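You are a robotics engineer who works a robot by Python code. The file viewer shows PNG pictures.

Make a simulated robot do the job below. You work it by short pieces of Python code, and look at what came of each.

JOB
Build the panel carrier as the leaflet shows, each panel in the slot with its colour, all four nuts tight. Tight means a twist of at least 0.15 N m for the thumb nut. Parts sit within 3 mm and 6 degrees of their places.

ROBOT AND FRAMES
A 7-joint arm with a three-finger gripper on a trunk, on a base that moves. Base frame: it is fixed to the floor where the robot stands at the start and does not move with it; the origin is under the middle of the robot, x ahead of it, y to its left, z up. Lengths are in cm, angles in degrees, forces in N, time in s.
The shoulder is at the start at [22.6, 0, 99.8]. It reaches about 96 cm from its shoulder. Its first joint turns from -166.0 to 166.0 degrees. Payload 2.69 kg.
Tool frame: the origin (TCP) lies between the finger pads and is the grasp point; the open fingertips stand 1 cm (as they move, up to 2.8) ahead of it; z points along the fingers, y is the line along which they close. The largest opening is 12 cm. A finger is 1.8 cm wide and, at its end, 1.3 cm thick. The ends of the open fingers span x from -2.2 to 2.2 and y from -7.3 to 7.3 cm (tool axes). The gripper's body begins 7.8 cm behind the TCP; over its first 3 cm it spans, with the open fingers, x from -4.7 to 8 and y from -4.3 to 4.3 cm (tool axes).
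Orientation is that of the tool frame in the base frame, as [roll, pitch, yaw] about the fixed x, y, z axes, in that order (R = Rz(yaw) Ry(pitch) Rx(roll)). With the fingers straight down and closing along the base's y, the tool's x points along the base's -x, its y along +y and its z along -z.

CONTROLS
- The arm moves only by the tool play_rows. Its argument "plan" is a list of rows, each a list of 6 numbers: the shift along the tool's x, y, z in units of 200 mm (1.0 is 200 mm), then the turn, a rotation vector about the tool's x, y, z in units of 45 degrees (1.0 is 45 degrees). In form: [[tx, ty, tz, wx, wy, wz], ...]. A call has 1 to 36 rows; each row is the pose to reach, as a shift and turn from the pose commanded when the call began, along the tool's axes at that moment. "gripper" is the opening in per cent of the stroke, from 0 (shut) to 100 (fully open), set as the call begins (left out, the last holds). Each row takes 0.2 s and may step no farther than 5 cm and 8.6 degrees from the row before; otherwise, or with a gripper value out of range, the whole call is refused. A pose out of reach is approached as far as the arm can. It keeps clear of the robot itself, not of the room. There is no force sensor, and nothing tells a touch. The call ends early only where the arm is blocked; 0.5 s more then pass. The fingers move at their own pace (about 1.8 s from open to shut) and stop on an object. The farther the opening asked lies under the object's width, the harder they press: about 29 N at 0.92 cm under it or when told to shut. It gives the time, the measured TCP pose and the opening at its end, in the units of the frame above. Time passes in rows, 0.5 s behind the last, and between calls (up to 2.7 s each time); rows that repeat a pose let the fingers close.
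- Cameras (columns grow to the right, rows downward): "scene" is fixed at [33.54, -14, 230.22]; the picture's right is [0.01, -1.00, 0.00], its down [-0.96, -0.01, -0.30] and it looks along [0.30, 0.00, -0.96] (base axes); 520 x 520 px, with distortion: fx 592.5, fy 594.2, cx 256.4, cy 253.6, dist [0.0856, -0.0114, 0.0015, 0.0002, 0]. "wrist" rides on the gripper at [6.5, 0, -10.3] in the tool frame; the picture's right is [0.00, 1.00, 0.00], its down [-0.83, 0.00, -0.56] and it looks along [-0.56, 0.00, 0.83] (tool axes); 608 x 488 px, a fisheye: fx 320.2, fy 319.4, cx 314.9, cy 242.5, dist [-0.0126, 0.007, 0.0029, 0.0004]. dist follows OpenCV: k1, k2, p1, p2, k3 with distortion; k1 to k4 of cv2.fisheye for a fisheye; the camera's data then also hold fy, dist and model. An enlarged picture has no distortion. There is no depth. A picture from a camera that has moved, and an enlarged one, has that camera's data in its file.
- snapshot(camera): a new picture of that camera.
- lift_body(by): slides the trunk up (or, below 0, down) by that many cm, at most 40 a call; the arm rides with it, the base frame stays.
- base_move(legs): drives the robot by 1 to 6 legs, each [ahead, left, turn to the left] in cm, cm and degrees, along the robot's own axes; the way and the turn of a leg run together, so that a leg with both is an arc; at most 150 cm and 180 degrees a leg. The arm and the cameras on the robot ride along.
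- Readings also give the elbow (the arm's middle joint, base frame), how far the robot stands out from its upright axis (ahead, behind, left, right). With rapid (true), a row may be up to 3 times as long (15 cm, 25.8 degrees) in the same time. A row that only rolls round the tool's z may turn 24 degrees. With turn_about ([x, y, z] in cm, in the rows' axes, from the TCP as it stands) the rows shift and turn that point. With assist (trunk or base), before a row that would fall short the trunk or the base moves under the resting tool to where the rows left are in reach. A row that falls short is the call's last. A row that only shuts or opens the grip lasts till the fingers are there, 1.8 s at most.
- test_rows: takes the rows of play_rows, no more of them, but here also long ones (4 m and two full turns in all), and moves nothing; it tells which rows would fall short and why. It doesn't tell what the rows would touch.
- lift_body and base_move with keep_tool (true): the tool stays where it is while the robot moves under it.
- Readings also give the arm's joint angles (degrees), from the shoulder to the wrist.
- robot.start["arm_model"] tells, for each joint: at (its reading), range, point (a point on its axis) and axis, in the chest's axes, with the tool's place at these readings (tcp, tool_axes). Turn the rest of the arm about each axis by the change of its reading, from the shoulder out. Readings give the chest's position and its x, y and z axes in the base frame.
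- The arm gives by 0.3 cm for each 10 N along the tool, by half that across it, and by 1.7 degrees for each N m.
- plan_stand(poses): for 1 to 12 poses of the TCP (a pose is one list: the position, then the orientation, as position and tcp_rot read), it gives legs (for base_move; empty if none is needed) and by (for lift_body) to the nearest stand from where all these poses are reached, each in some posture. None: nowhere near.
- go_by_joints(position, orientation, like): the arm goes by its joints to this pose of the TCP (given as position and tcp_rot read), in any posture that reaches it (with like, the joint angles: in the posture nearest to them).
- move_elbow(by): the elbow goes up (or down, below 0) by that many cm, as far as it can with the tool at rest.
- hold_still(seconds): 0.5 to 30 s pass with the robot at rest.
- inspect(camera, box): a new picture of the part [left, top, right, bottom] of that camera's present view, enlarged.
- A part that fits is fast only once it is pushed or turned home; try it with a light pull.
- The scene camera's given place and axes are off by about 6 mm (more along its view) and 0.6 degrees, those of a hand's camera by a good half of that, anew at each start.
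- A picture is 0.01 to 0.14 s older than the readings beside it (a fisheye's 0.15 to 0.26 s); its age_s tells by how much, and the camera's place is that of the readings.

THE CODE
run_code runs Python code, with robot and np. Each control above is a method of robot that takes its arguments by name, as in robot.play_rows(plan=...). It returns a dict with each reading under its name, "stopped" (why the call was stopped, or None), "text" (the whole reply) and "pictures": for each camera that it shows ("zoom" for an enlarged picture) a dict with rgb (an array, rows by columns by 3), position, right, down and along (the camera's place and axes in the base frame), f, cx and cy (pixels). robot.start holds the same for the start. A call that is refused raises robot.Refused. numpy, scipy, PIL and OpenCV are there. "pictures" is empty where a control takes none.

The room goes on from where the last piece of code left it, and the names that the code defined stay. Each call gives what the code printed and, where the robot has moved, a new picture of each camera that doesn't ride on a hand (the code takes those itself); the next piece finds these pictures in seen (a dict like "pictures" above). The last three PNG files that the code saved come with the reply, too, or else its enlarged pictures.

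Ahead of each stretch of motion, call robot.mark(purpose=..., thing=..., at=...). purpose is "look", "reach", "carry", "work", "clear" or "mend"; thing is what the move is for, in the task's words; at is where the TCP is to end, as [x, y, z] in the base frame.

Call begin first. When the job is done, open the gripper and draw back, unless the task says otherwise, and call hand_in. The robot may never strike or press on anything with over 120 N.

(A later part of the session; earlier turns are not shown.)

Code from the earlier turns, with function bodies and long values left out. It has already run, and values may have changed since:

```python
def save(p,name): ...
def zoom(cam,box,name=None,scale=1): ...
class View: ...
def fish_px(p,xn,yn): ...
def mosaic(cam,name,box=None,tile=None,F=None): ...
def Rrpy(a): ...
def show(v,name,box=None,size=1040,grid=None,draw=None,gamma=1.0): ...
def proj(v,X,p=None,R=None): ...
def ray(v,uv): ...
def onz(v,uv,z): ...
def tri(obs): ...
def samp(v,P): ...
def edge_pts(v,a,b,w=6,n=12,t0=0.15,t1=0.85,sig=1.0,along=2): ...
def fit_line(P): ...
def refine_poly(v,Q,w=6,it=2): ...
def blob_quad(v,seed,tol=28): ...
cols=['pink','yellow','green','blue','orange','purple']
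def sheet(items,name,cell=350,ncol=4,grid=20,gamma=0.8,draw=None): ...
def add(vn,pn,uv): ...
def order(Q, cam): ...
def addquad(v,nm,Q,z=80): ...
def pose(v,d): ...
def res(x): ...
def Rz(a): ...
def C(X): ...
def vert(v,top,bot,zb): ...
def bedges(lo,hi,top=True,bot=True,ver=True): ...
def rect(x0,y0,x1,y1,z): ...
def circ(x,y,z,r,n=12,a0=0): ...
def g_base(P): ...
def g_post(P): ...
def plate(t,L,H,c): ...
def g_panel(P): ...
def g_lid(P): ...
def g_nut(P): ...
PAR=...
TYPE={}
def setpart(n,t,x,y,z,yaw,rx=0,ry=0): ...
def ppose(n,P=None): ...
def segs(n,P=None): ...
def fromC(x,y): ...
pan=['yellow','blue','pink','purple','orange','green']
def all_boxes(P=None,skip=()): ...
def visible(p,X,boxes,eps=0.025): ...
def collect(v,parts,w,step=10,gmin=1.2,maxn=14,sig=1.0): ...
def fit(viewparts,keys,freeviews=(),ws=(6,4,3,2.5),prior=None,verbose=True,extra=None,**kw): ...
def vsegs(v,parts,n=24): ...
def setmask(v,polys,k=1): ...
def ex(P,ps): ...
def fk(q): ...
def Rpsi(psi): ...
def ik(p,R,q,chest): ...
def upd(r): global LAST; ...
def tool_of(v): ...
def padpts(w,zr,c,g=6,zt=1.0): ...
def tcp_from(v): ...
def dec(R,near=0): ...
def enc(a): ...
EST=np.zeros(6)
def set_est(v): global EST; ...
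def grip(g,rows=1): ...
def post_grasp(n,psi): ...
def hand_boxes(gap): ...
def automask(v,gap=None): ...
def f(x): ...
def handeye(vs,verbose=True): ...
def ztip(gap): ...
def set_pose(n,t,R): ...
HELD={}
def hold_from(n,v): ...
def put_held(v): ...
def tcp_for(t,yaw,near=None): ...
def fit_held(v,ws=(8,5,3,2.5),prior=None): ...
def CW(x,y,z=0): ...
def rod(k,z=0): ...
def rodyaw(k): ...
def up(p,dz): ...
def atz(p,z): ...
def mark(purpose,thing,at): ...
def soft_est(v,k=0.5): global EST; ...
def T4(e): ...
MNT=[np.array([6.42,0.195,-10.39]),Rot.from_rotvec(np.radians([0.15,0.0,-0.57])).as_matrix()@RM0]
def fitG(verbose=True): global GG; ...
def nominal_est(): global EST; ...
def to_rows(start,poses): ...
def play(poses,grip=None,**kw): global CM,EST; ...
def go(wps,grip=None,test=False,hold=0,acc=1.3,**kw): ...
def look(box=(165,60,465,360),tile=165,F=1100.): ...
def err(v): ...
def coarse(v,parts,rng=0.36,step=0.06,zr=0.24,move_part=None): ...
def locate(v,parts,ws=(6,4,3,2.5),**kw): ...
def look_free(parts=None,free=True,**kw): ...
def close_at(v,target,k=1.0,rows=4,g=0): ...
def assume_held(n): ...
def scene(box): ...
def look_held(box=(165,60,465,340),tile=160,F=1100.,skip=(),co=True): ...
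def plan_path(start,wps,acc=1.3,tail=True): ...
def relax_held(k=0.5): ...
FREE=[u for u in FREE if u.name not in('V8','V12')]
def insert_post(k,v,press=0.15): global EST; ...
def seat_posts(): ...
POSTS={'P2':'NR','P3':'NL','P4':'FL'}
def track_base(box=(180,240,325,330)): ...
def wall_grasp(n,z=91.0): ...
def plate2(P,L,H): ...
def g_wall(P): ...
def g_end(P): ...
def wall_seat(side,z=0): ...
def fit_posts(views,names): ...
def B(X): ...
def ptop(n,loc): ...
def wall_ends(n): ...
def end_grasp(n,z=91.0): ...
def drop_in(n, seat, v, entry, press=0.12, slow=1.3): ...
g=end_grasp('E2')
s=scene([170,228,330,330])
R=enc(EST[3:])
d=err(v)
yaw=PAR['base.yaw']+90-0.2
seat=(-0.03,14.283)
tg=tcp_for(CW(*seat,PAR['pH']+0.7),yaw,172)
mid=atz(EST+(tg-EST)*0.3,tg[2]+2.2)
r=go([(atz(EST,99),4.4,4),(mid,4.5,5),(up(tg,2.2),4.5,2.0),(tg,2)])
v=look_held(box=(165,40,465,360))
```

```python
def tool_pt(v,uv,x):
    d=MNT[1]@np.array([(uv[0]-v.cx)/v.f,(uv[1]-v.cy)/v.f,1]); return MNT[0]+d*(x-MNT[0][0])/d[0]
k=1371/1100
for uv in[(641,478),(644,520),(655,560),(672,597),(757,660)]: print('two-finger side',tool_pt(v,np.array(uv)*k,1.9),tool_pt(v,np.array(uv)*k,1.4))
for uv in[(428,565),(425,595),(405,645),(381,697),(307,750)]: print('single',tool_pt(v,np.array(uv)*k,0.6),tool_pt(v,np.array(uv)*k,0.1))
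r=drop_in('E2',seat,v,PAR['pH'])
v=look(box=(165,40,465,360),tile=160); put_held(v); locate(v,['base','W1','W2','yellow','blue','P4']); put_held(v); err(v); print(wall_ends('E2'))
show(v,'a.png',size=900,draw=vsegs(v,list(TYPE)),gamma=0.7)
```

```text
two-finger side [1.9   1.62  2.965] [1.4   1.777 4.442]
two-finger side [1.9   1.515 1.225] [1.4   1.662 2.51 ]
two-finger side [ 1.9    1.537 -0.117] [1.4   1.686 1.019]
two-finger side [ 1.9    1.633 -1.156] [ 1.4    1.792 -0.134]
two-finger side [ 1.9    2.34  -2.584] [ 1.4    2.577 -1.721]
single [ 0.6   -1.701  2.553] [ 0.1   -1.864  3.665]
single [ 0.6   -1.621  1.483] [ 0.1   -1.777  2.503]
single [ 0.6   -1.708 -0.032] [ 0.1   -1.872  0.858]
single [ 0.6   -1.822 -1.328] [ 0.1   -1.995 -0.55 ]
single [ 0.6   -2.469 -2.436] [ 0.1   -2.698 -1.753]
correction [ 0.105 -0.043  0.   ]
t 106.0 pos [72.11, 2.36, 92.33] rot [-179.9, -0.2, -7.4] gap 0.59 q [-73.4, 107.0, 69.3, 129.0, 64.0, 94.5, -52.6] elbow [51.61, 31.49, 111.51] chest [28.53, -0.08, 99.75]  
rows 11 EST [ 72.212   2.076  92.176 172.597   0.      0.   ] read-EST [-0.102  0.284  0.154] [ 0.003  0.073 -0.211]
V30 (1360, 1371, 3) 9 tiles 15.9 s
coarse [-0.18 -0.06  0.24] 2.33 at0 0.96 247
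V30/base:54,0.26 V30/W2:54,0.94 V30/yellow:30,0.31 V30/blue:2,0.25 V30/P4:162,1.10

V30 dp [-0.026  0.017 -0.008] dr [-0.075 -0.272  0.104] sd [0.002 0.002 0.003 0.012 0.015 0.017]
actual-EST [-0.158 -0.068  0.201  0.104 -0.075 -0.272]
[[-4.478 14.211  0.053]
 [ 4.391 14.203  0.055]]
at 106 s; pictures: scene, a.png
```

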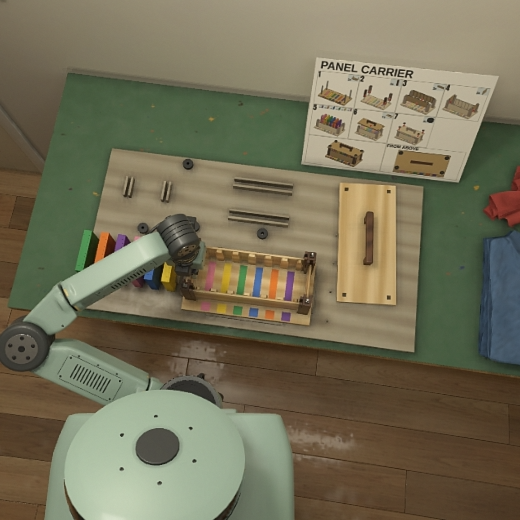

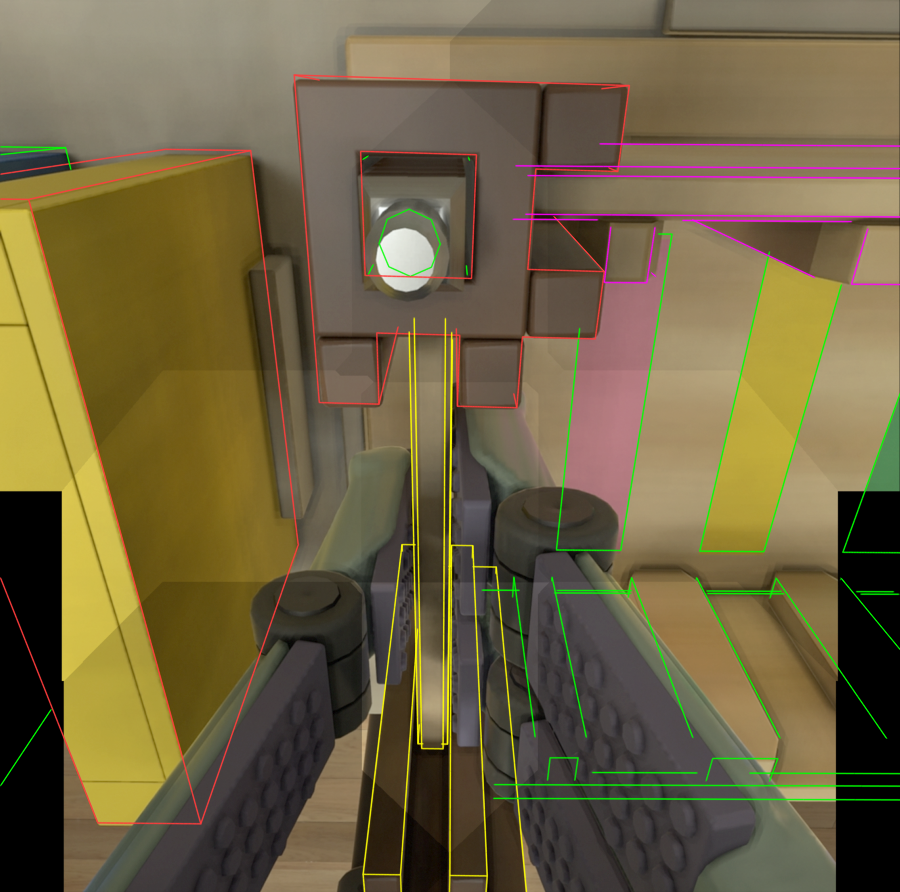

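```python
HELD['n']=None; set_pose('E2',CW(-0.03,14.23,0),Rz(np.radians(PAR['base.yaw']+90)))
FREE[:]=[u for u in FREE]
mark('clear','second end wall',EST)
grip(21.5); fitG(True); nominal_est()
OPEN=21.5
def panel_grasp(n,z=94.35):
    t,R=ppose(n); return np.r_[t[:2],z,PAR[n+'.yaw']+180,0,0]
g=panel_grasp('yellow'); print(g)
mark('reach','yellow panel',g)
r=go([(atz(EST,99.3),3.0,1.2),(atz(g,99.3),3.0,1.2),(g,1.8)])
def look_grasp(parts=None):
    v=look(); fit([(v,parts or list(TYPE))],[],[v],ws=(10,7,4,3,2.5),prior={v.name:(0.15,0.1)}); err(v); return v
v=look_grasp(pan+['W1','W2','base','N2','N3']); show(v,'a.png',size=1100,draw=vsegs(v,list(TYPE)),gamma=0.7)
```

```text
t 106.8 pos [72.15, 2.24, 92.12] rot [-179.9, -0.2, -7.4] gap 2.57 q [-73.4, 106.9, 69.5, 129.2, 64.2, 94.3, -52.7] elbow [51.55, 31.5, 111.61] chest [28.56, -0.08, 99.72]  
G [ 0.03  -0.184 -0.031 -0.151 -0.022  0.037]
[[-0.029 -0.032  0.072  0.047 -0.117 -0.029]
 [-0.019  0.056 -0.071 -0.041  0.109 -0.092]
 [-0.043  0.104  0.086  0.031 -0.149 -0.093]
 [ 0.08  -0.033  0.009  0.088  0.003 -0.031]
 [ 0.036 -0.134  0.034 -0.055  0.159  0.239]
 [-0.084 -0.082  0.091  0.245  0.036  0.203]
 [-0.01  -0.025 -0.095 -0.02  -0.056  0.193]
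 [-0.121 -0.     0.026  0.017 -0.148  0.036]]
nominal-EST [-0.009 -0.001  0.001  0.009  0.    -0.009]
[ 73.137   7.155  94.35  172.576   0.      0.   ]
t 109.4 pos [73.19, 7.38, 94.3] rot [-180.0, -0.1, -7.4] gap 2.57 q [-78.5, 105.3, 67.0, 124.5, 64.2, 99.3, -44.0] elbow [48.72, 33.06, 110.86] chest [28.55, -0.08, 99.73]  
rows 12 EST [ 73.137   7.155  94.35  172.576   0.      0.   ] read-EST [ 0.053  0.225 -0.05 ] [ 0.024 -0.013 -0.099]
V31 (1244, 1301, 3) 4 tiles 9.2 s
V31/yellow:82,0.47 V31/blue:73,0.38 V31/pink:23,0.56 V31/base:21,0.14

V31 dp [-0.048 -0.036  0.115] dr [ 0.045 -0.088  0.109] sd [0.003 0.005 0.003 0.017 0.012 0.015]
actual-EST [-0.034 -0.04   0.106  0.109  0.045 -0.088]
at 109 s; pictures: scene, a.png
```

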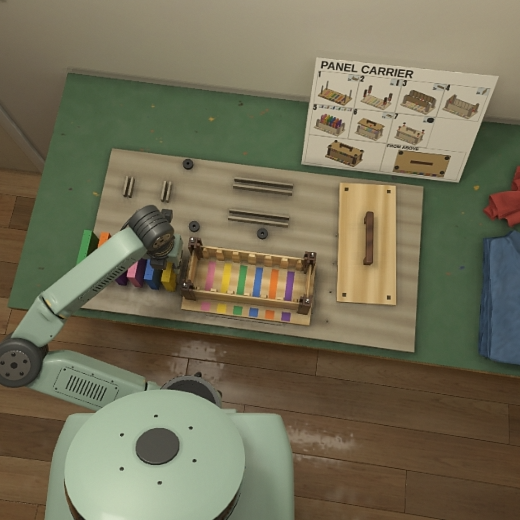

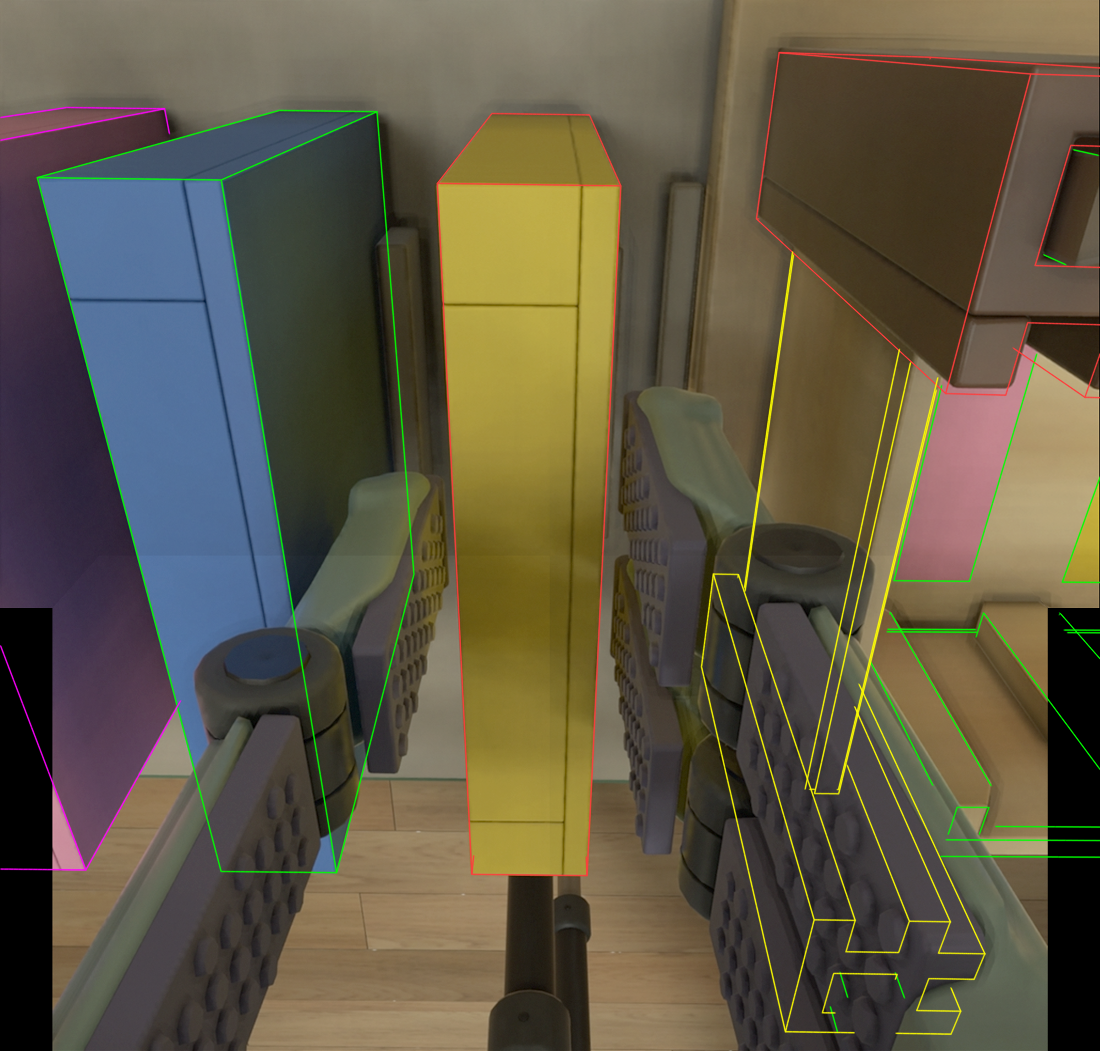

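```python
SLOT={c:(2.5-i)*PAR['pitch'] for i,c in enumerate(cols)}; print(SLOT)
def slot_xy(c):
    y=SLOT[c]; t1,R1=ppose('W1'); t2,R2=ppose('W2')
    a=B(t1+R1@[0,y,PAR['wH']]); b=B(t2+R2@[0,-y,PAR['wH']]); return (a+b)[:2]/2, b[0]-a[0]-2*PAR['wT']
def carry_panel(n):
    assume_held(n); fitG(False); nominal_est()
    tg=tcp_for(CW(*slot_xy(n)[0],PAR['wH']+0.8),PAR['base.yaw'],172); print(tg)
    mark('carry',n+' panel into its slot',up(tg,-8.0))
    top=109.0; a=atz(EST,top); b=atz(tg,top)
    # keep high until past the left rods, then sink toward the slot
    f=np.clip((B(EST[:3])[1]-9.0)/(B(EST[:3])[1]-SLOT[n]),0,1); c=a+(b-a)*f
    zin=top if n=='pink' else (107.6 if PLACED else 106)
    L=B(EST[:3])[1]
    wps=[(a,4.4,min(3.0,max(1.5,L-17.5)))]
    if f<0.75: wps+=[(c,4.4,2.0),(atz(b,min(top,107.6)),4.4,1.2)]
    else: wps+=[(b,4.4,1.2)]
    wps+=[(tg,2.5)]
    return wps
PLACED=[]
r=grip(0); assert 1.6<r['finger_gap']<2.1
wps=carry_panel('yellow'); P=go(wps,test=True); print(np.c_[B(P[:,:3])[:,:2],P[:,2]-HELD['t'][2]].round(2))
```

```text
{'pink': np.float64(10.034999598970902), 'yellow': np.float64(6.020999759382541), 'green': np.float64(2.0069999197941804), 'blue': np.float64(-2.0069999197941804), 'orange': np.float64(-6.020999759382541), 'purple': np.float64(-10.034999598970902)}
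t 110.3 pos [73.19, 7.34, 94.29] rot [179.8, -0.1, -7.3] gap 1.83 q [-78.5, 105.1, 67.0, 124.5, 64.1, 99.2, -43.9] elbow [48.72, 33.06, 110.86] chest [28.55, -0.09, 99.73]  
nominal-EST [ 0.  0. -0.  0.  0.  0.]
[ 71.023  -6.117 103.791 172.797   0.      0.   ]
16 rows every row is in reach
[[ 0.35 19.41 84.79]
 [ 0.35 19.41 86.76]
 [ 0.35 19.41 89.88]
 [ 0.35 19.41 93.76]
 [ 0.35 19.41 96.68]
 [ 0.33 18.74 98.31]
 [ 0.26 16.66 98.63]
 [ 0.15 13.37 98.63]
 [ 0.04  9.76 98.63]
 [-0.04  7.28 98.63]
 [-0.08  6.07 98.  ]
 [-0.08  5.98 96.04]
 [-0.08  5.98 94.4 ]
 [-0.08  5.98 93.74]
 [-0.08  5.98 93.5 ]
 [-0.08  5.98 93.42]]
at 110 s; pictures: scene
```

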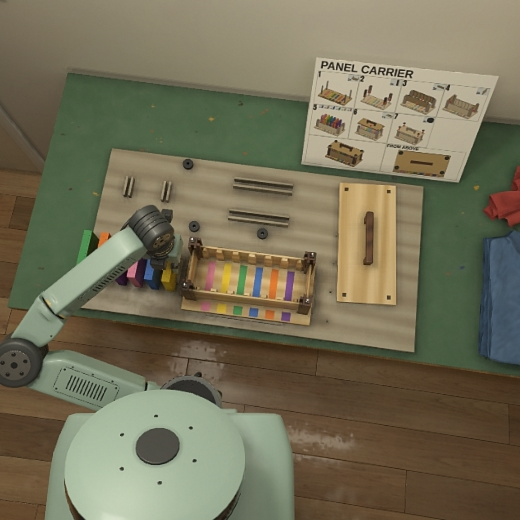

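```python
def hover_check(n,name='a.png'):
    v=look(box=(165,40,465,360),tile=160); put_held(v)
    st=[m for m in TYPE if m!=n and m not in('W1','W2','E1','E2','lid') and m not in POSTS]
    locate(v,st+['W1','W2'],rng=0.24,zr=0.24); 
    mv=['W1','W2']+PLACED
    fit([(v,st+['W1','W2'])],[m+'.'+k for m in mv for k in('x','y','yaw')]+['W1.ry','W2.ry'],[v],ws=(4,3,2.5),prior={'x':.1,'y':.1,'yaw':.3,'ry':.3,v.name:(0.1,0.1)})
    put_held(v); coarse(v,[n],rng=0.16,step=0.04,zr=0.16,move_part=n); fit_held(v,ws=(7,4,3,2.5)); err(v)
    c,w=slot_xy(n); print('slot',c,'width',w,'panel',B(ppose(n)[0]),'yaw',PAR[n+'.yaw']-PAR['base.yaw'],'tilt',PAR[n+'.rx'],PAR[n+'.ry'])
    show(v,name,size=1000,draw=vsegs(v,list(TYPE)),gamma=0.7); return v
r=go(wps); v=hover_check('yellow'); FREE.append(v)
```

```text
t 113.6 pos [70.98, -5.76, 103.64] rot [180.0, -0.1, -7.3] gap 1.83 q [-60.4, 115.7, 57.5, 118.6, 51.2, 102.5, -63.1] elbow [56.92, 25.74, 117.27] chest [28.52, -0.02, 99.93]  
rows 16 EST [ 71.023  -6.117 103.791 172.797   0.      0.   ] read-EST [-0.043  0.357 -0.151] [-0.097 -0.013 -0.099]
V32 (1360, 1371, 3) 9 tiles 17.0 s
coarse [-0.06 -0.06  0.12] 3.31 at0 2.34 274
V32/base:159,0.24 V32/blue:9,0.32 V32/W1:110,1.02 V32/W2:167,0.62

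V32 dp [-0.123 -0.016 -0.002] dr [ 0.032 -0.2    0.063] sd [0.011 0.009 0.006 0.019 0.028 0.01 ]
V32/base:178,0.08 V32/blue:16,0.32 V32/W1:113,0.59 V32/W2:172,0.41
W1.x=64.889(+0.030,s0.008) W1.y=-11.452(-0.017,s0.005) W1.yaw=-6.989(-0.063,s0.036) W2.x=75.796(+0.077,s0.005) W2.y=-12.759(-0.008,s0.005) W2.yaw=-187.237(-0.157,s0.019) W1.ry=-0.065(-0.065,s0.074) W2.ry=-0.108(-0.108,s0.047)
V32 dp [ 0.091  0.006 -0.011] dr [-0.058  0.034 -0.141] sd [0.012 0.014 0.006 0.026 0.026 0.014]
coarse [ 0.   -0.08  0.  ] 3.48 at0 2.43 39
V32/yellow:69,0.30
yellow.x=71.008(+0.016,s0.003) yellow.y=-5.936(+0.172,s0.008) yellow.z=93.530(+0.026,s0.004) yellow.yaw=-7.224(+0.057,s0.041) yellow.rx=1.110(+1.137,s0.044) yellow.ry=-0.178(-0.012,s0.020)
in-hand change [-0.016 -0.252 -0.026] [ 1.129 -0.132 -0.056]
in hand [-0.016 -0.252 10.348] [-179.944   -1.129   -0.132]
actual-EST [-0.061 -0.066  0.087 -0.078 -0.027 -0.166]
slot [-0.029  5.972] width 10.407045481956033 panel [-0.121  6.157  8.14 ] yaw -0.02094146080788395 tilt 1.1096124429316059 -0.17792351015466676
at 114 s; pictures: scene, a.png
```

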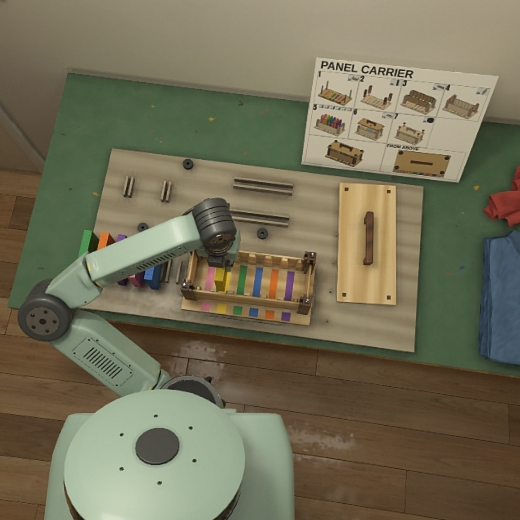

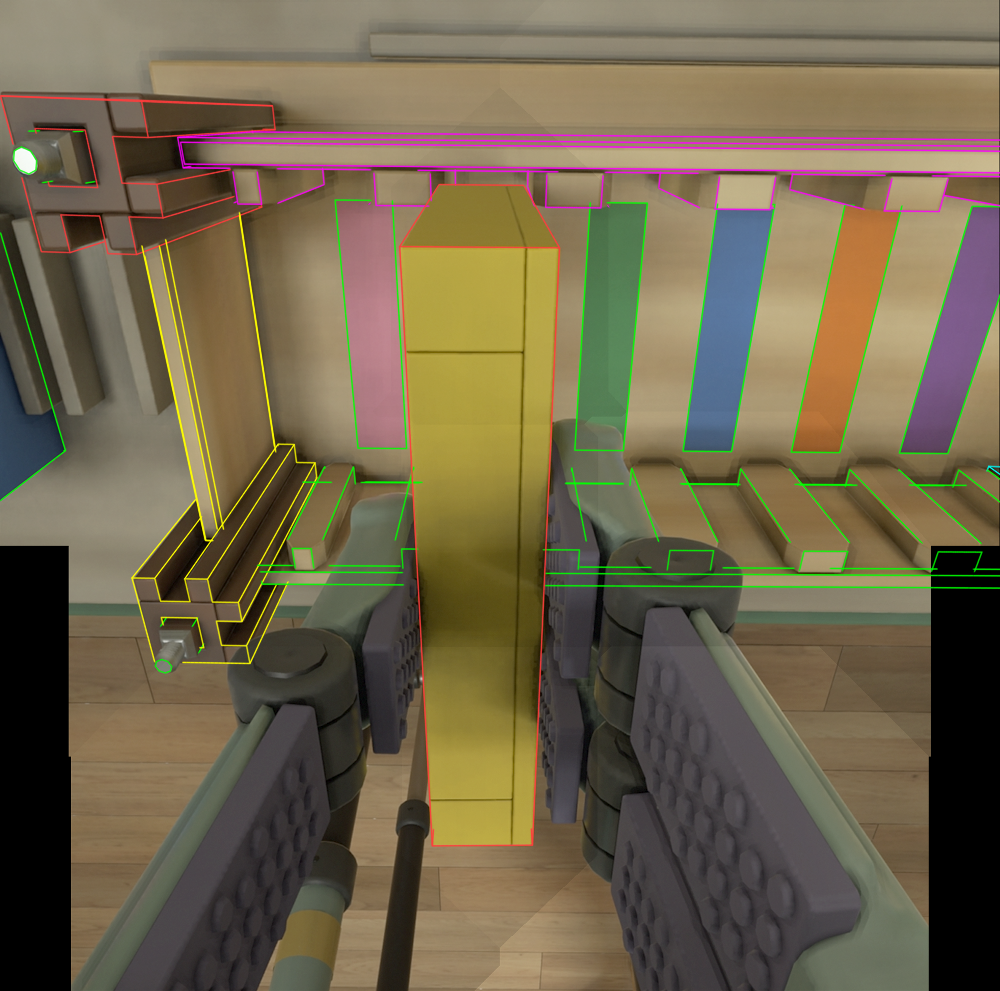

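```python
def insert_panel(n,v,turn=True):
    c,w=slot_xy(n)
    if turn:
        soft_est(v,0.85)
        a=tcp_for(CW(*c,PAR['wH']+0.3),PAR['base.yaw']); b=tcp_for(CW(*c,-0.12),PAR['base.yaw'])
        r=go([(a,0.45,0.15),(up(a,-1.4),0.55,0.4),(up(b,1),2.0,0.5),(b,0.7)])
    else: r=drop_in(n,c,v,PAR['wH'])
    v=look(box=(165,40,465,360),tile=160); put_held(v)
    locate(v,['base','W1','W2']+PLACED+[m for m in pan if m!=n and m not in PLACED],rng=0.24,zr=0.24); put_held(v)
    fit_held(v,ws=(7,4,3,2.5),prior=dict(x=.1,y=.1,z=.2,yaw=.5,rx=.5,ry=.5)); err(v)
    print('panel',B(ppose(n)[0]),'yaw',PAR[n+'.yaw']-PAR['base.yaw'],'tilt',PAR[n+'.rx'],PAR[n+'.ry'])
    show(v,'a.png',size=800,draw=vsegs(v,list(TYPE)),gamma=0.7); return v
PH=(HELD['t'].copy(),HELD['R'].copy())
v=insert_panel('yellow',v)
```

```text
actual-EST [-0.061 -0.066  0.087 -0.078 -0.027 -0.166]
t 115.8 pos [71.12, -5.74, 95.77] rot [179.0, -0.1, -7.3] gap 1.83 q [-61.2, 110.0, 65.0, 127.1, 58.6, 95.3, -65.0] elbow [57.44, 27.46, 113.27] chest [28.53, -0.04, 99.62]  
rows 10 EST [ 71.063  -6.178  95.621 172.741  -1.137   0.011] read-EST [0.057 0.438 0.149] [-0.042  0.132  0.017]
V33 (1360, 1371, 3) 9 tiles 18.2 s
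coarse [0.   0.   0.12] 3.2 at0 2.88 174
V33/base:108,0.08 V33/W1:6,1.30 V33/W2:173,0.34

V33 dp [-0.046 -0.033  0.008] dr [ 0.155 -0.174 -0.063] sd [0.004 0.005 0.004 0.016 0.016 0.009]
V33/yellow:48,0.13
yellow.x=71.063(-0.032,s0.014) yellow.y=-6.092(+0.009,s0.017) yellow.z=85.373(-0.008,s0.008) yellow.yaw=-7.251(+0.016,s0.039) yellow.rx=0.222(+0.067,s0.100) yellow.ry=0.012(+0.186,s0.071)
in-hand change [-0.033 -0.005  0.008] [ 0.043 -0.193 -0.019]
in hand [-0.049 -0.257 10.356] [-179.927   -1.172   -0.326]
actual-EST [-0.014  0.002  0.111 -0.065  0.155 -0.173]
panel [-0.048  6.009 -0.017] yaw -0.047572681688902385 tilt 0.2220200854566817 0.01222050932174933
at 116 s; pictures: scene, a.png
```

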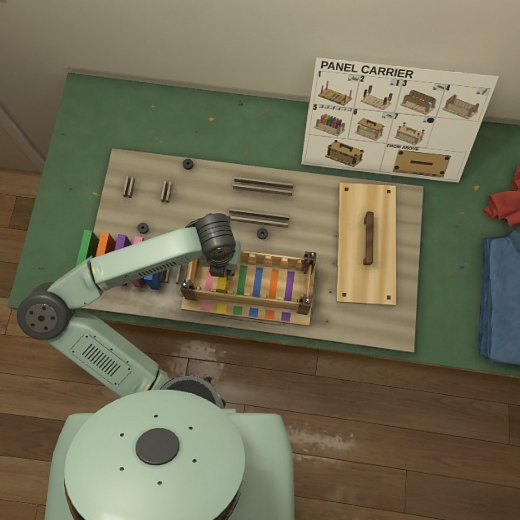

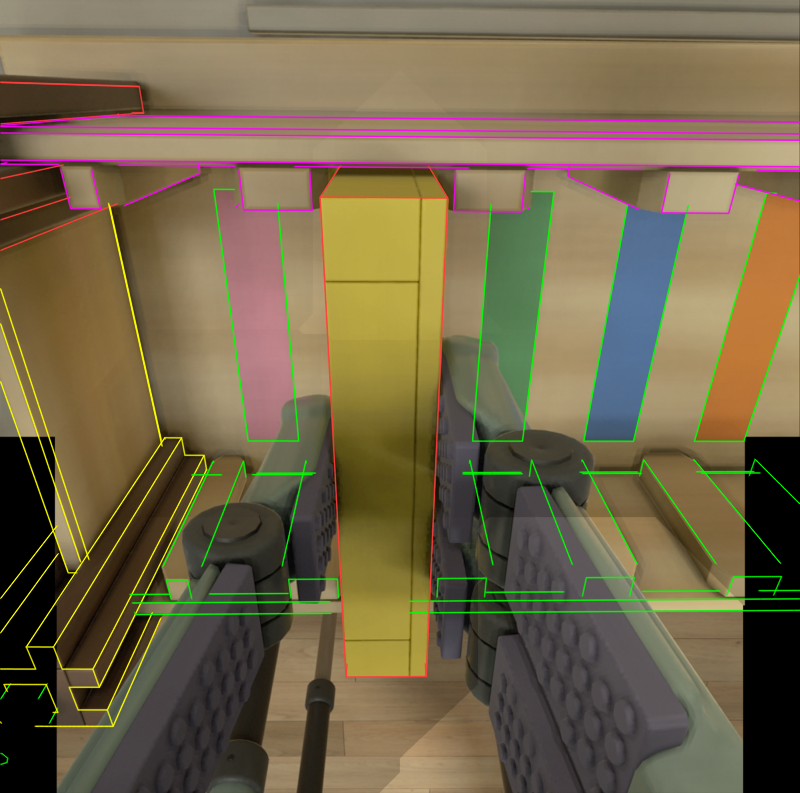

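```python
def next_panel(prev,n):
    HELD['n']=None; PAR[prev+'.z']=PAR['base.z']; PAR[prev+'.rx']=0; PAR[prev+'.ry']=0; PLACED.append(prev)
    mark('clear',prev+' panel',EST)
    grip(OPEN); fitG(False); nominal_est()
    g=panel_grasp(n); mark('reach',n+' panel',g)
    a=atz(EST,100.3); a[4:]=0
    r=go([(a,3.0,1.5),(atz(g,99.6),4.4,1.8),(g,2.0)])
    v=look_grasp([m for m in pan if m not in PLACED]+['N2','N3']); d=err(v); show(v,'b.png',size=600,draw=vsegs(v,list(TYPE)),gamma=0.7)
    assert np.abs(d[:3]).max()<0.3
    r=grip(0); assert 1.6<r['finger_gap']<2.1
    HELD.update(n=n,t=PH[0].copy(),R=PH[1].copy()); PAR[n+'.z']=PAR['zk']
    tg=tcp_for(CW(*slot_xy(n)[0],PAR['wH']+0.8),PAR['base.yaw'],172)
    mark('carry',n+' panel into its slot',up(tg,-8.0))
    top=109.0; L=B(EST[:3])[1]; a=atz(EST,top); b=atz(tg,top)
    f=(L-9.0)/(L-SLOT[n]); wps=[(a,4.4,3.0)]
    if f<0.75: wps+=[(a+(b-a)*f,4.4,2.0),(atz(b,107.8),4.4,1.2)]
    else: wps+=[(b,4.4,1.2)]
    r=go(wps+[(tg,2.5)]); v=hover_check(n); FREE.append(v); return v
v=next_panel('yellow','blue')
```

```text
t 116.4 pos [71.02, -5.76, 95.52] rot [179.0, -0.1, -7.3] gap 2.57 q [-61.2, 110.0, 65.2, 127.3, 58.8, 95.2, -65.1] elbow [57.41, 27.64, 113.37] chest [28.55, -0.04, 99.59]  
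nominal-EST [ 0.028  0.055 -0.083  0.067  0.023  0.134]
t 119.4 pos [73.61, 11.38, 94.34] rot [179.9, 0.0, -7.2] gap 2.57 q [-82.6, 104.5, 68.0, 121.9, 65.8, 100.1, -37.1] elbow [46.39, 33.82, 110.05] chest [28.55, -0.02, 99.89]  
rows 14 EST [ 73.672  11.236  94.35  172.622   0.      0.   ] read-EST [-0.062  0.144 -0.01 ] [ 0.178 -0.099  0.013]
V34 (1244, 1301, 3) 4 tiles 9.2 s
V34/blue:83,0.32 V34/pink:71,0.51 V34/purple:23,0.23

V34 dp [-0.05  -0.094  0.083] dr [ 0.019 -0.063  0.04 ] sd [0.003 0.008 0.004 0.034 0.012 0.017]
actual-EST [-0.04  -0.095  0.077  0.04   0.019 -0.063]
actual-EST [-0.04  -0.095  0.077  0.04   0.019 -0.063]
t 120.4 pos [73.62, 11.35, 94.33] rot [179.8, 0.0, -7.3] gap 1.84 q [-82.6, 104.4, 68.0, 121.9, 65.7, 100.1, -37.1] elbow [46.53, 33.92, 109.66] chest [28.56, -0.03, 99.89]  
t 124.1 pos [70.12, -13.68, 103.7] rot [179.0, -0.2, -7.2] gap 1.84 q [-45.5, 115.2, 58.4, 116.3, 52.5, 102.6, -75.6] elbow [62.74, 20.51, 116.69] chest [28.56, -0.01, 99.74]  
rows 17 EST [ 70.069 -14.144 103.768 172.741  -1.137   0.011] read-EST [ 0.051  0.464 -0.068] [ 0.057  0.12  -0.084]
V35 (1360, 1371, 3) 9 tiles 19.8 s
coarse [ 0.   -0.12  0.12] 3.37 at0 2.57 273
V35/base:99,0.13 V35/yellow:82,0.32 V35/W1:108,0.91 V35/W2:179,0.54

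V35 dp [-0.095 -0.03  -0.043] dr [ 0.144 -0.236  0.07 ] sd [0.008 0.009 0.005 0.019 0.021 0.008]
V35/base:99,0.08 V35/yellow:83,0.25 V35/W1:106,0.55 V35/W2:179,0.44
W1.x=64.908(+0.020,s0.008) W1.y=-11.452(-0.001,s0.006) W1.yaw=-7.029(-0.041,s0.039) W2.x=75.787(-0.009,s0.006) W2.y=-12.755(+0.005,s0.005) W2.yaw=-187.298(-0.060,s0.031) yellow.x=71.072(+0.009,s0.009) yellow.y=-6.086(+0.006,s0.005) yellow.yaw=-7.256(-0.005,s0.052) W1.ry=-0.271(-0.206,s0.079) W2.ry=-0.088(+0.020,s0.054)
V35 dp [-0.022  0.015  0.002] dr [-0.038 -0.038 -0.061] sd [0.02  0.015 0.007 0.027 0.039 0.029]
coarse [-0.04  0.   -0.08] 4.0 at0 3.55 40
V35/blue:69,0.19
blue.x=70.106(+0.000,s0.003) blue.y=-14.185(+0.010,s0.007) blue.z=93.491(-0.056,s0.004) blue.yaw=-7.260(-0.066,s0.040) blue.rx=0.188(+0.082,s0.042) blue.ry=-0.317(-0.042,s0.020)
in-hand change [ 0.039 -0.014 -0.024] [0.086 0.03  0.067]
in hand [ 0.023 -0.267 10.324] [179.989  -1.216  -0.101]
actual-EST [-0.067 -0.116  0.05   0.006  0.106 -0.275]
slot [-0.025 -2.055] width 10.370563438682586 panel [ 0.018 -2.14   8.101] yaw -0.05683462299240283 tilt 0.18781234015177178 -0.3168985959622532
at 124 s; pictures: scene, b.png, a.png
```

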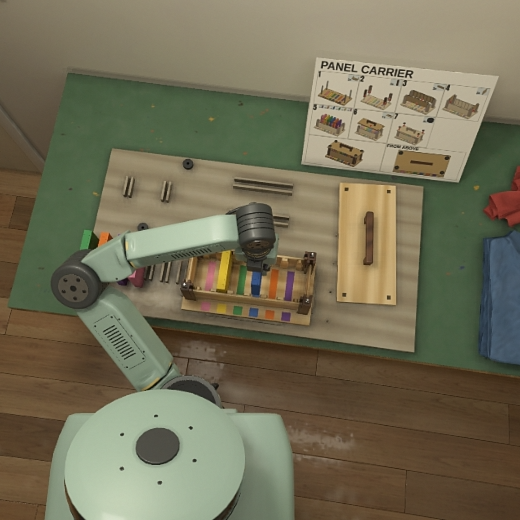

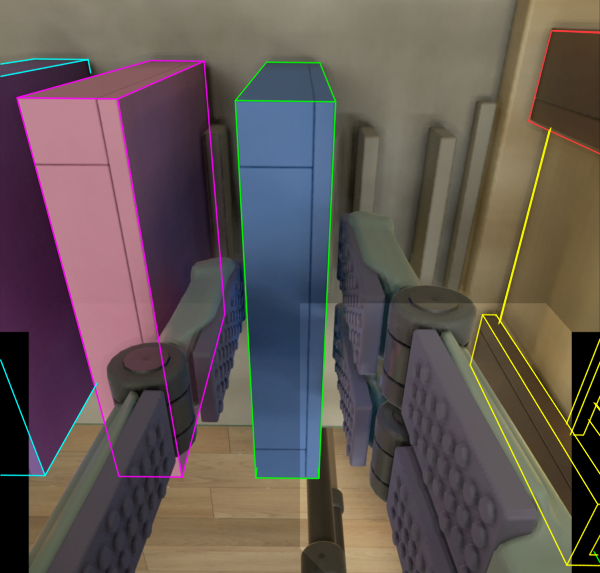

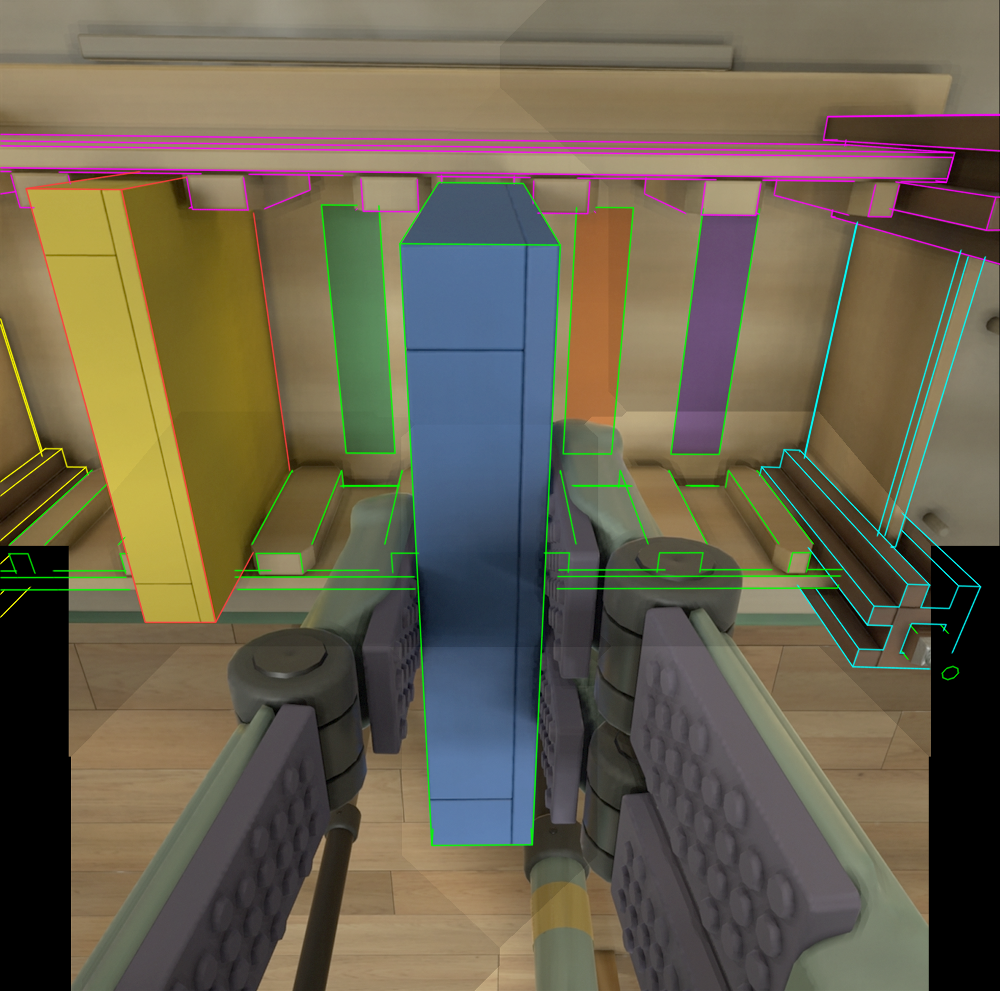

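```python
v=insert_panel('blue',v,turn=False)
```

```text
correction [-0.031  0.09   0.   ]
t 126.3 pos [70.12, -13.84, 95.73] rot [179.0, -0.1, -7.2] gap 1.84 q [-46.1, 109.5, 66.2, 125.2, 60.2, 95.8, -77.9] elbow [64.38, 21.81, 113.48] chest [28.47, -0.03, 99.96]  
rows 10 EST [ 70.041 -14.063  95.546 172.741  -1.137   0.011] read-EST [0.079 0.223 0.184] [0.058 0.132 0.015]
V36 (1360, 1371, 3) 9 tiles 16.9 s
coarse [ 0.06 -0.06  0.24] 3.13 at0 2.11 165
V36/base:75,0.09 V36/W1:13,2.00 V36/W2:164,0.39 V36/yellow:12,0.46

V36 dp [-0.078 -0.035 -0.047] dr [ 0.062 -0.188 -0.06 ] sd [0.006 0.006 0.004 0.018 0.024 0.01 ]
V36/blue:48,0.27
blue.x=70.120(-0.026,s0.016) blue.y=-14.067(+0.005,s0.021) blue.z=85.381(-0.011,s0.009) blue.yaw=-7.318(+0.011,s0.041) blue.rx=0.172(+0.028,s0.121) blue.ry=-0.090(+0.141,s0.084)
in-hand change [-0.027 -0.001  0.011] [ 0.01  -0.143 -0.013]
in hand [-0.004 -0.268 10.335] [-179.999   -1.226   -0.244]
actual-EST [ 0.017 -0.077  0.173 -0.062  0.062 -0.187]
panel [ 0.017 -2.022 -0.009] yaw -0.11496497713908393 tilt 0.172214010353781 -0.08965899946582401
at 126 s; pictures: scene, a.png
```

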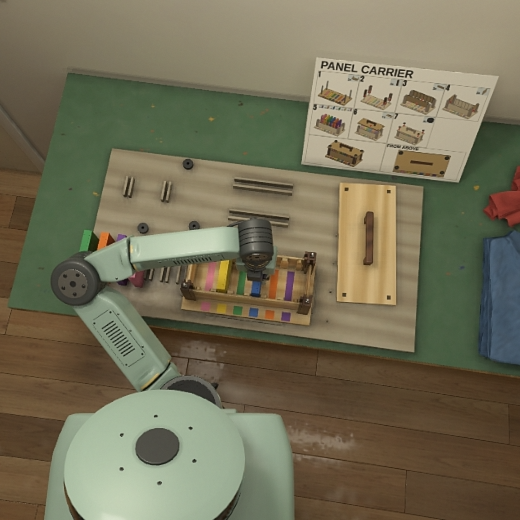

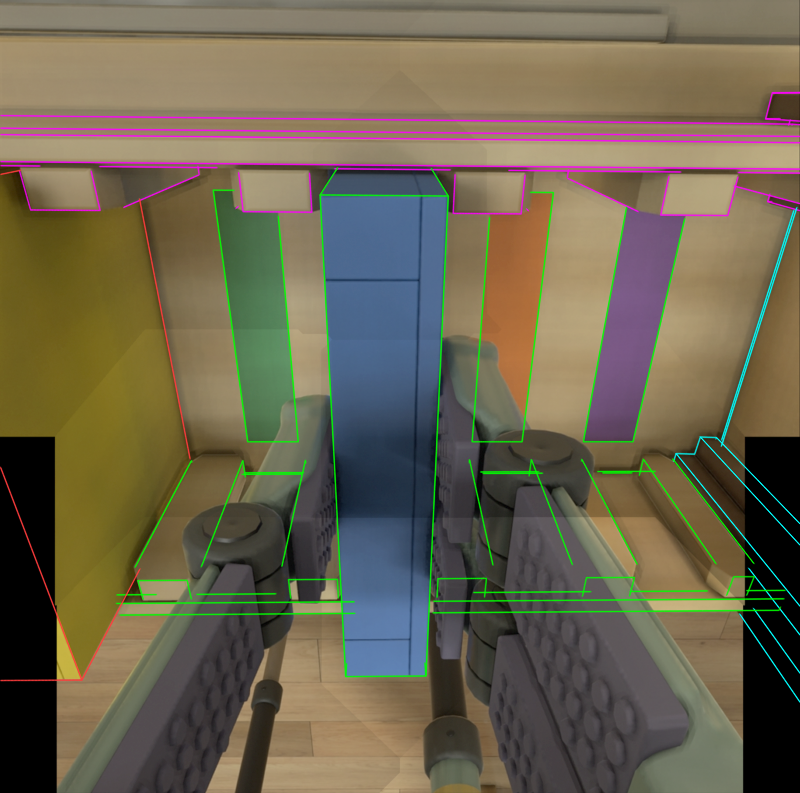

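```python
v=next_panel('blue','pink')
```

```text
t 126.9 pos [69.98, -13.8, 95.38] rot [179.0, 0.0, -7.2] gap 2.57 q [-46.2, 109.4, 66.4, 125.5, 60.3, 95.6, -78.1] elbow [64.46, 21.81, 113.2] chest [28.48, -0.04, 99.94]  
nominal-EST [-0.003 -0.007  0.001  0.002  0.003 -0.011]
t 130.5 pos [74.16, 15.55, 94.41] rot [179.9, 0.1, -7.1] gap 2.57 q [-86.9, 106.5, 70.6, 118.5, 65.9, 98.3, -29.1] elbow [43.71, 33.72, 111.33] chest [28.49, -0.04, 100.01]  
rows 16 EST [ 74.202  15.311  94.35  172.633   0.      0.   ] read-EST [-0.042  0.239  0.06 ] [ 0.267 -0.087  0.112]
V37 (1244, 1301, 3) 4 tiles 8.5 s
V37/pink:81,0.42 V37/purple:72,0.28 V37/orange:23,0.42

V37 dp [-0.09  -0.099  0.065] dr [0.038 0.027 0.11 ] sd [0.003 0.008 0.004 0.035 0.012 0.019]
actual-EST [-0.097 -0.104  0.069  0.11   0.038  0.027]
actual-EST [-0.097 -0.104  0.069  0.11   0.038  0.027]
t 131.5 pos [74.16, 15.53, 94.4] rot [179.8, 0.1, -7.5] gap 1.83 q [-86.9, 106.5, 70.6, 118.5, 65.9, 98.3, -29.1] elbow [43.71, 33.72, 111.33] chest [28.49, -0.05, 100.01]  
t 135.0 pos [71.67, -1.88, 103.51] rot [179.0, -0.2, -7.2] gap 1.83 q [-67.5, 115.3, 57.5, 118.3, 51.0, 102.0, -55.9] elbow [53.41, 28.15, 117.16] chest [28.53, -0.02, 99.83]  
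rows 16 EST [ 71.562  -2.194 103.768 172.741  -1.137   0.011] read-EST [ 0.108  0.314 -0.258] [ 0.057  0.12  -0.084]
V38 (1360, 1371, 3) 9 tiles 17.9 s
coarse [ 0.06  0.   -0.12] 3.26 at0 2.84 160
V38/base:36,0.40 V38/yellow:45,0.25 V38/blue:26,0.21 V38/W1:35,0.53 V38/W2:107,0.60

V38 dp [-0.076  0.026  0.109] dr [ 0.052 -0.207  0.045] sd [0.01  0.009 0.009 0.022 0.028 0.018]
V38/base:41,0.51 V38/yellow:45,0.22 V38/blue:27,0.22 V38/W1:40,0.63 V38/W2:104,0.40
W1.x=64.914(+0.006,s0.016) W1.y=-11.428(+0.024,s0.011) W1.yaw=-6.740(+0.289,s0.190) W2.x=75.784(-0.002,s0.010) W2.y=-12.771(-0.016,s0.006) W2.yaw=-187.314(-0.016,s0.048) yellow.x=71.077(+0.006,s0.007) yellow.y=-6.092(-0.006,s0.007) yellow.yaw=-7.277(-0.020,s0.093) blue.x=70.155(+0.035,s0.014) blue.y=-14.076(-0.008,s0.007) blue.yaw=-7.294(+0.024,s0.097) W1.ry=-0.373(-0.102,s0.112) W2.ry=-0.003(+0.085,s0.060)
V38 dp [ 0.001 -0.013  0.022] dr [ 0.018 -0.033 -0.058] sd [0.016 0.011 0.01  0.025 0.039 0.04 ]
coarse [-0.08  0.    0.  ] 3.83 at0 1.64 40
V38/pink:69,0.19
pink.x=71.733(+0.005,s0.003) pink.y=-2.118(-0.010,s0.007) pink.z=93.381(-0.022,s0.004) pink.yaw=-7.214(+0.002,s0.039) pink.rx=0.082(+0.012,s0.041) pink.ry=-0.334(-0.094,s0.018)
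in-hand change [ 0.086 -0.001  0.022] [ 0.024  0.092 -0.   ]
in hand [ 0.07  -0.253 10.37 ] [-179.943   -1.153   -0.04 ]
actual-EST [ 0.029  0.027 -0.014 -0.016  0.07  -0.24 ]
slot [-0.056  9.991] width 10.501243125906374 panel [ 0.119 10.035  7.991] yaw -0.011010081878457534 tilt 0.08157825834869822 -0.3344074401526779
at 135 s; pictures: scene, b.png, a.png
```

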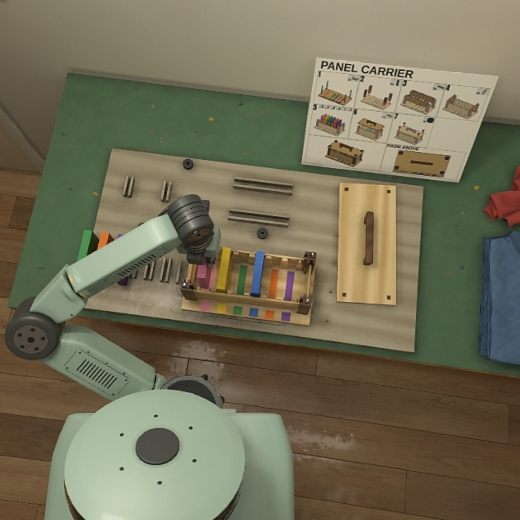

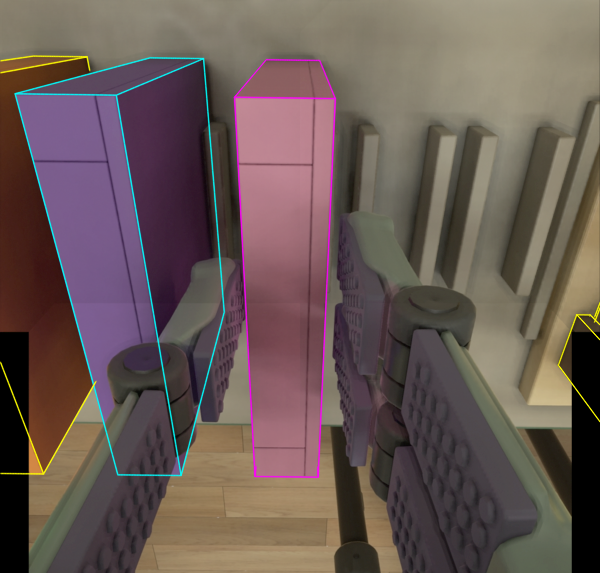

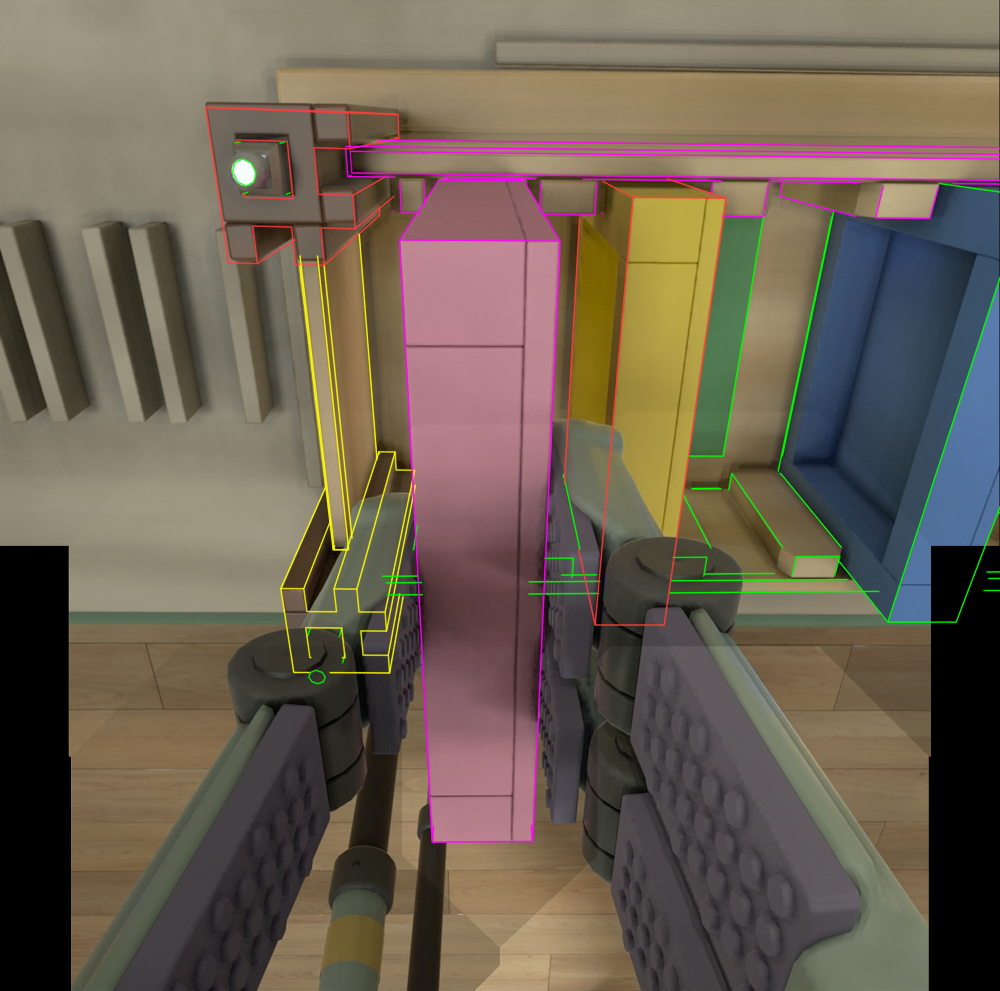

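```python
PAR['W1.yaw']=-7.0; PAR['W1.ry']=-0.2; print(slot_xy('pink'))
v=insert_panel('pink',v,turn=False)
```

```text
(array([-0.023,  9.992]), np.float64(10.434115417133203))
correction [-0.147 -0.025  0.   ]
t 137.2 pos [71.42, -1.99, 95.71] rot [179.0, -0.1, -7.2] gap 1.83 q [-68.0, 110.1, 64.9, 127.1, 58.3, 95.4, -58.3] elbow [54.13, 29.56, 113.66] chest [28.47, -0.01, 99.6]  
rows 10 EST [ 71.43   -2.216  95.656 172.741  -1.137   0.011] read-EST [-0.01   0.226  0.054] [0.058 0.132 0.015]
V39 (1360, 1371, 3) 9 tiles 14.8 s
coarse [ 0.   -0.06  0.24] 3.19 at0 2.32 105
V39/base:18,0.48 V39/W2:106,0.54 V39/yellow:42,0.46 V39/blue:13,1.00

V39 dp [-0.011  0.    -0.028] dr [-0.002 -0.143 -0.036] sd [0.005 0.005 0.006 0.02  0.021 0.018]
V39/pink:50,0.12
pink.x=71.549(-0.021,s0.011) pink.y=-2.224(+0.012,s0.012) pink.z=85.468(-0.012,s0.007) pink.yaw=-7.265(-0.028,s0.037) pink.rx=0.086(+0.076,s0.074) pink.ry=-0.126(+0.112,s0.057)
in-hand change [-0.023 -0.01   0.012] [ 0.061 -0.121  0.026]
in hand [ 0.047 -0.263 10.382] [-179.97    -1.214   -0.161]
actual-EST [ 0.015 -0.056  0.196 -0.037 -0.002 -0.142]
panel [-0.05   9.907  0.078] yaw -0.06166060274562568 tilt 0.08572087171553378 -0.12588084524007123
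at 137 s; pictures: scene, a.png
```

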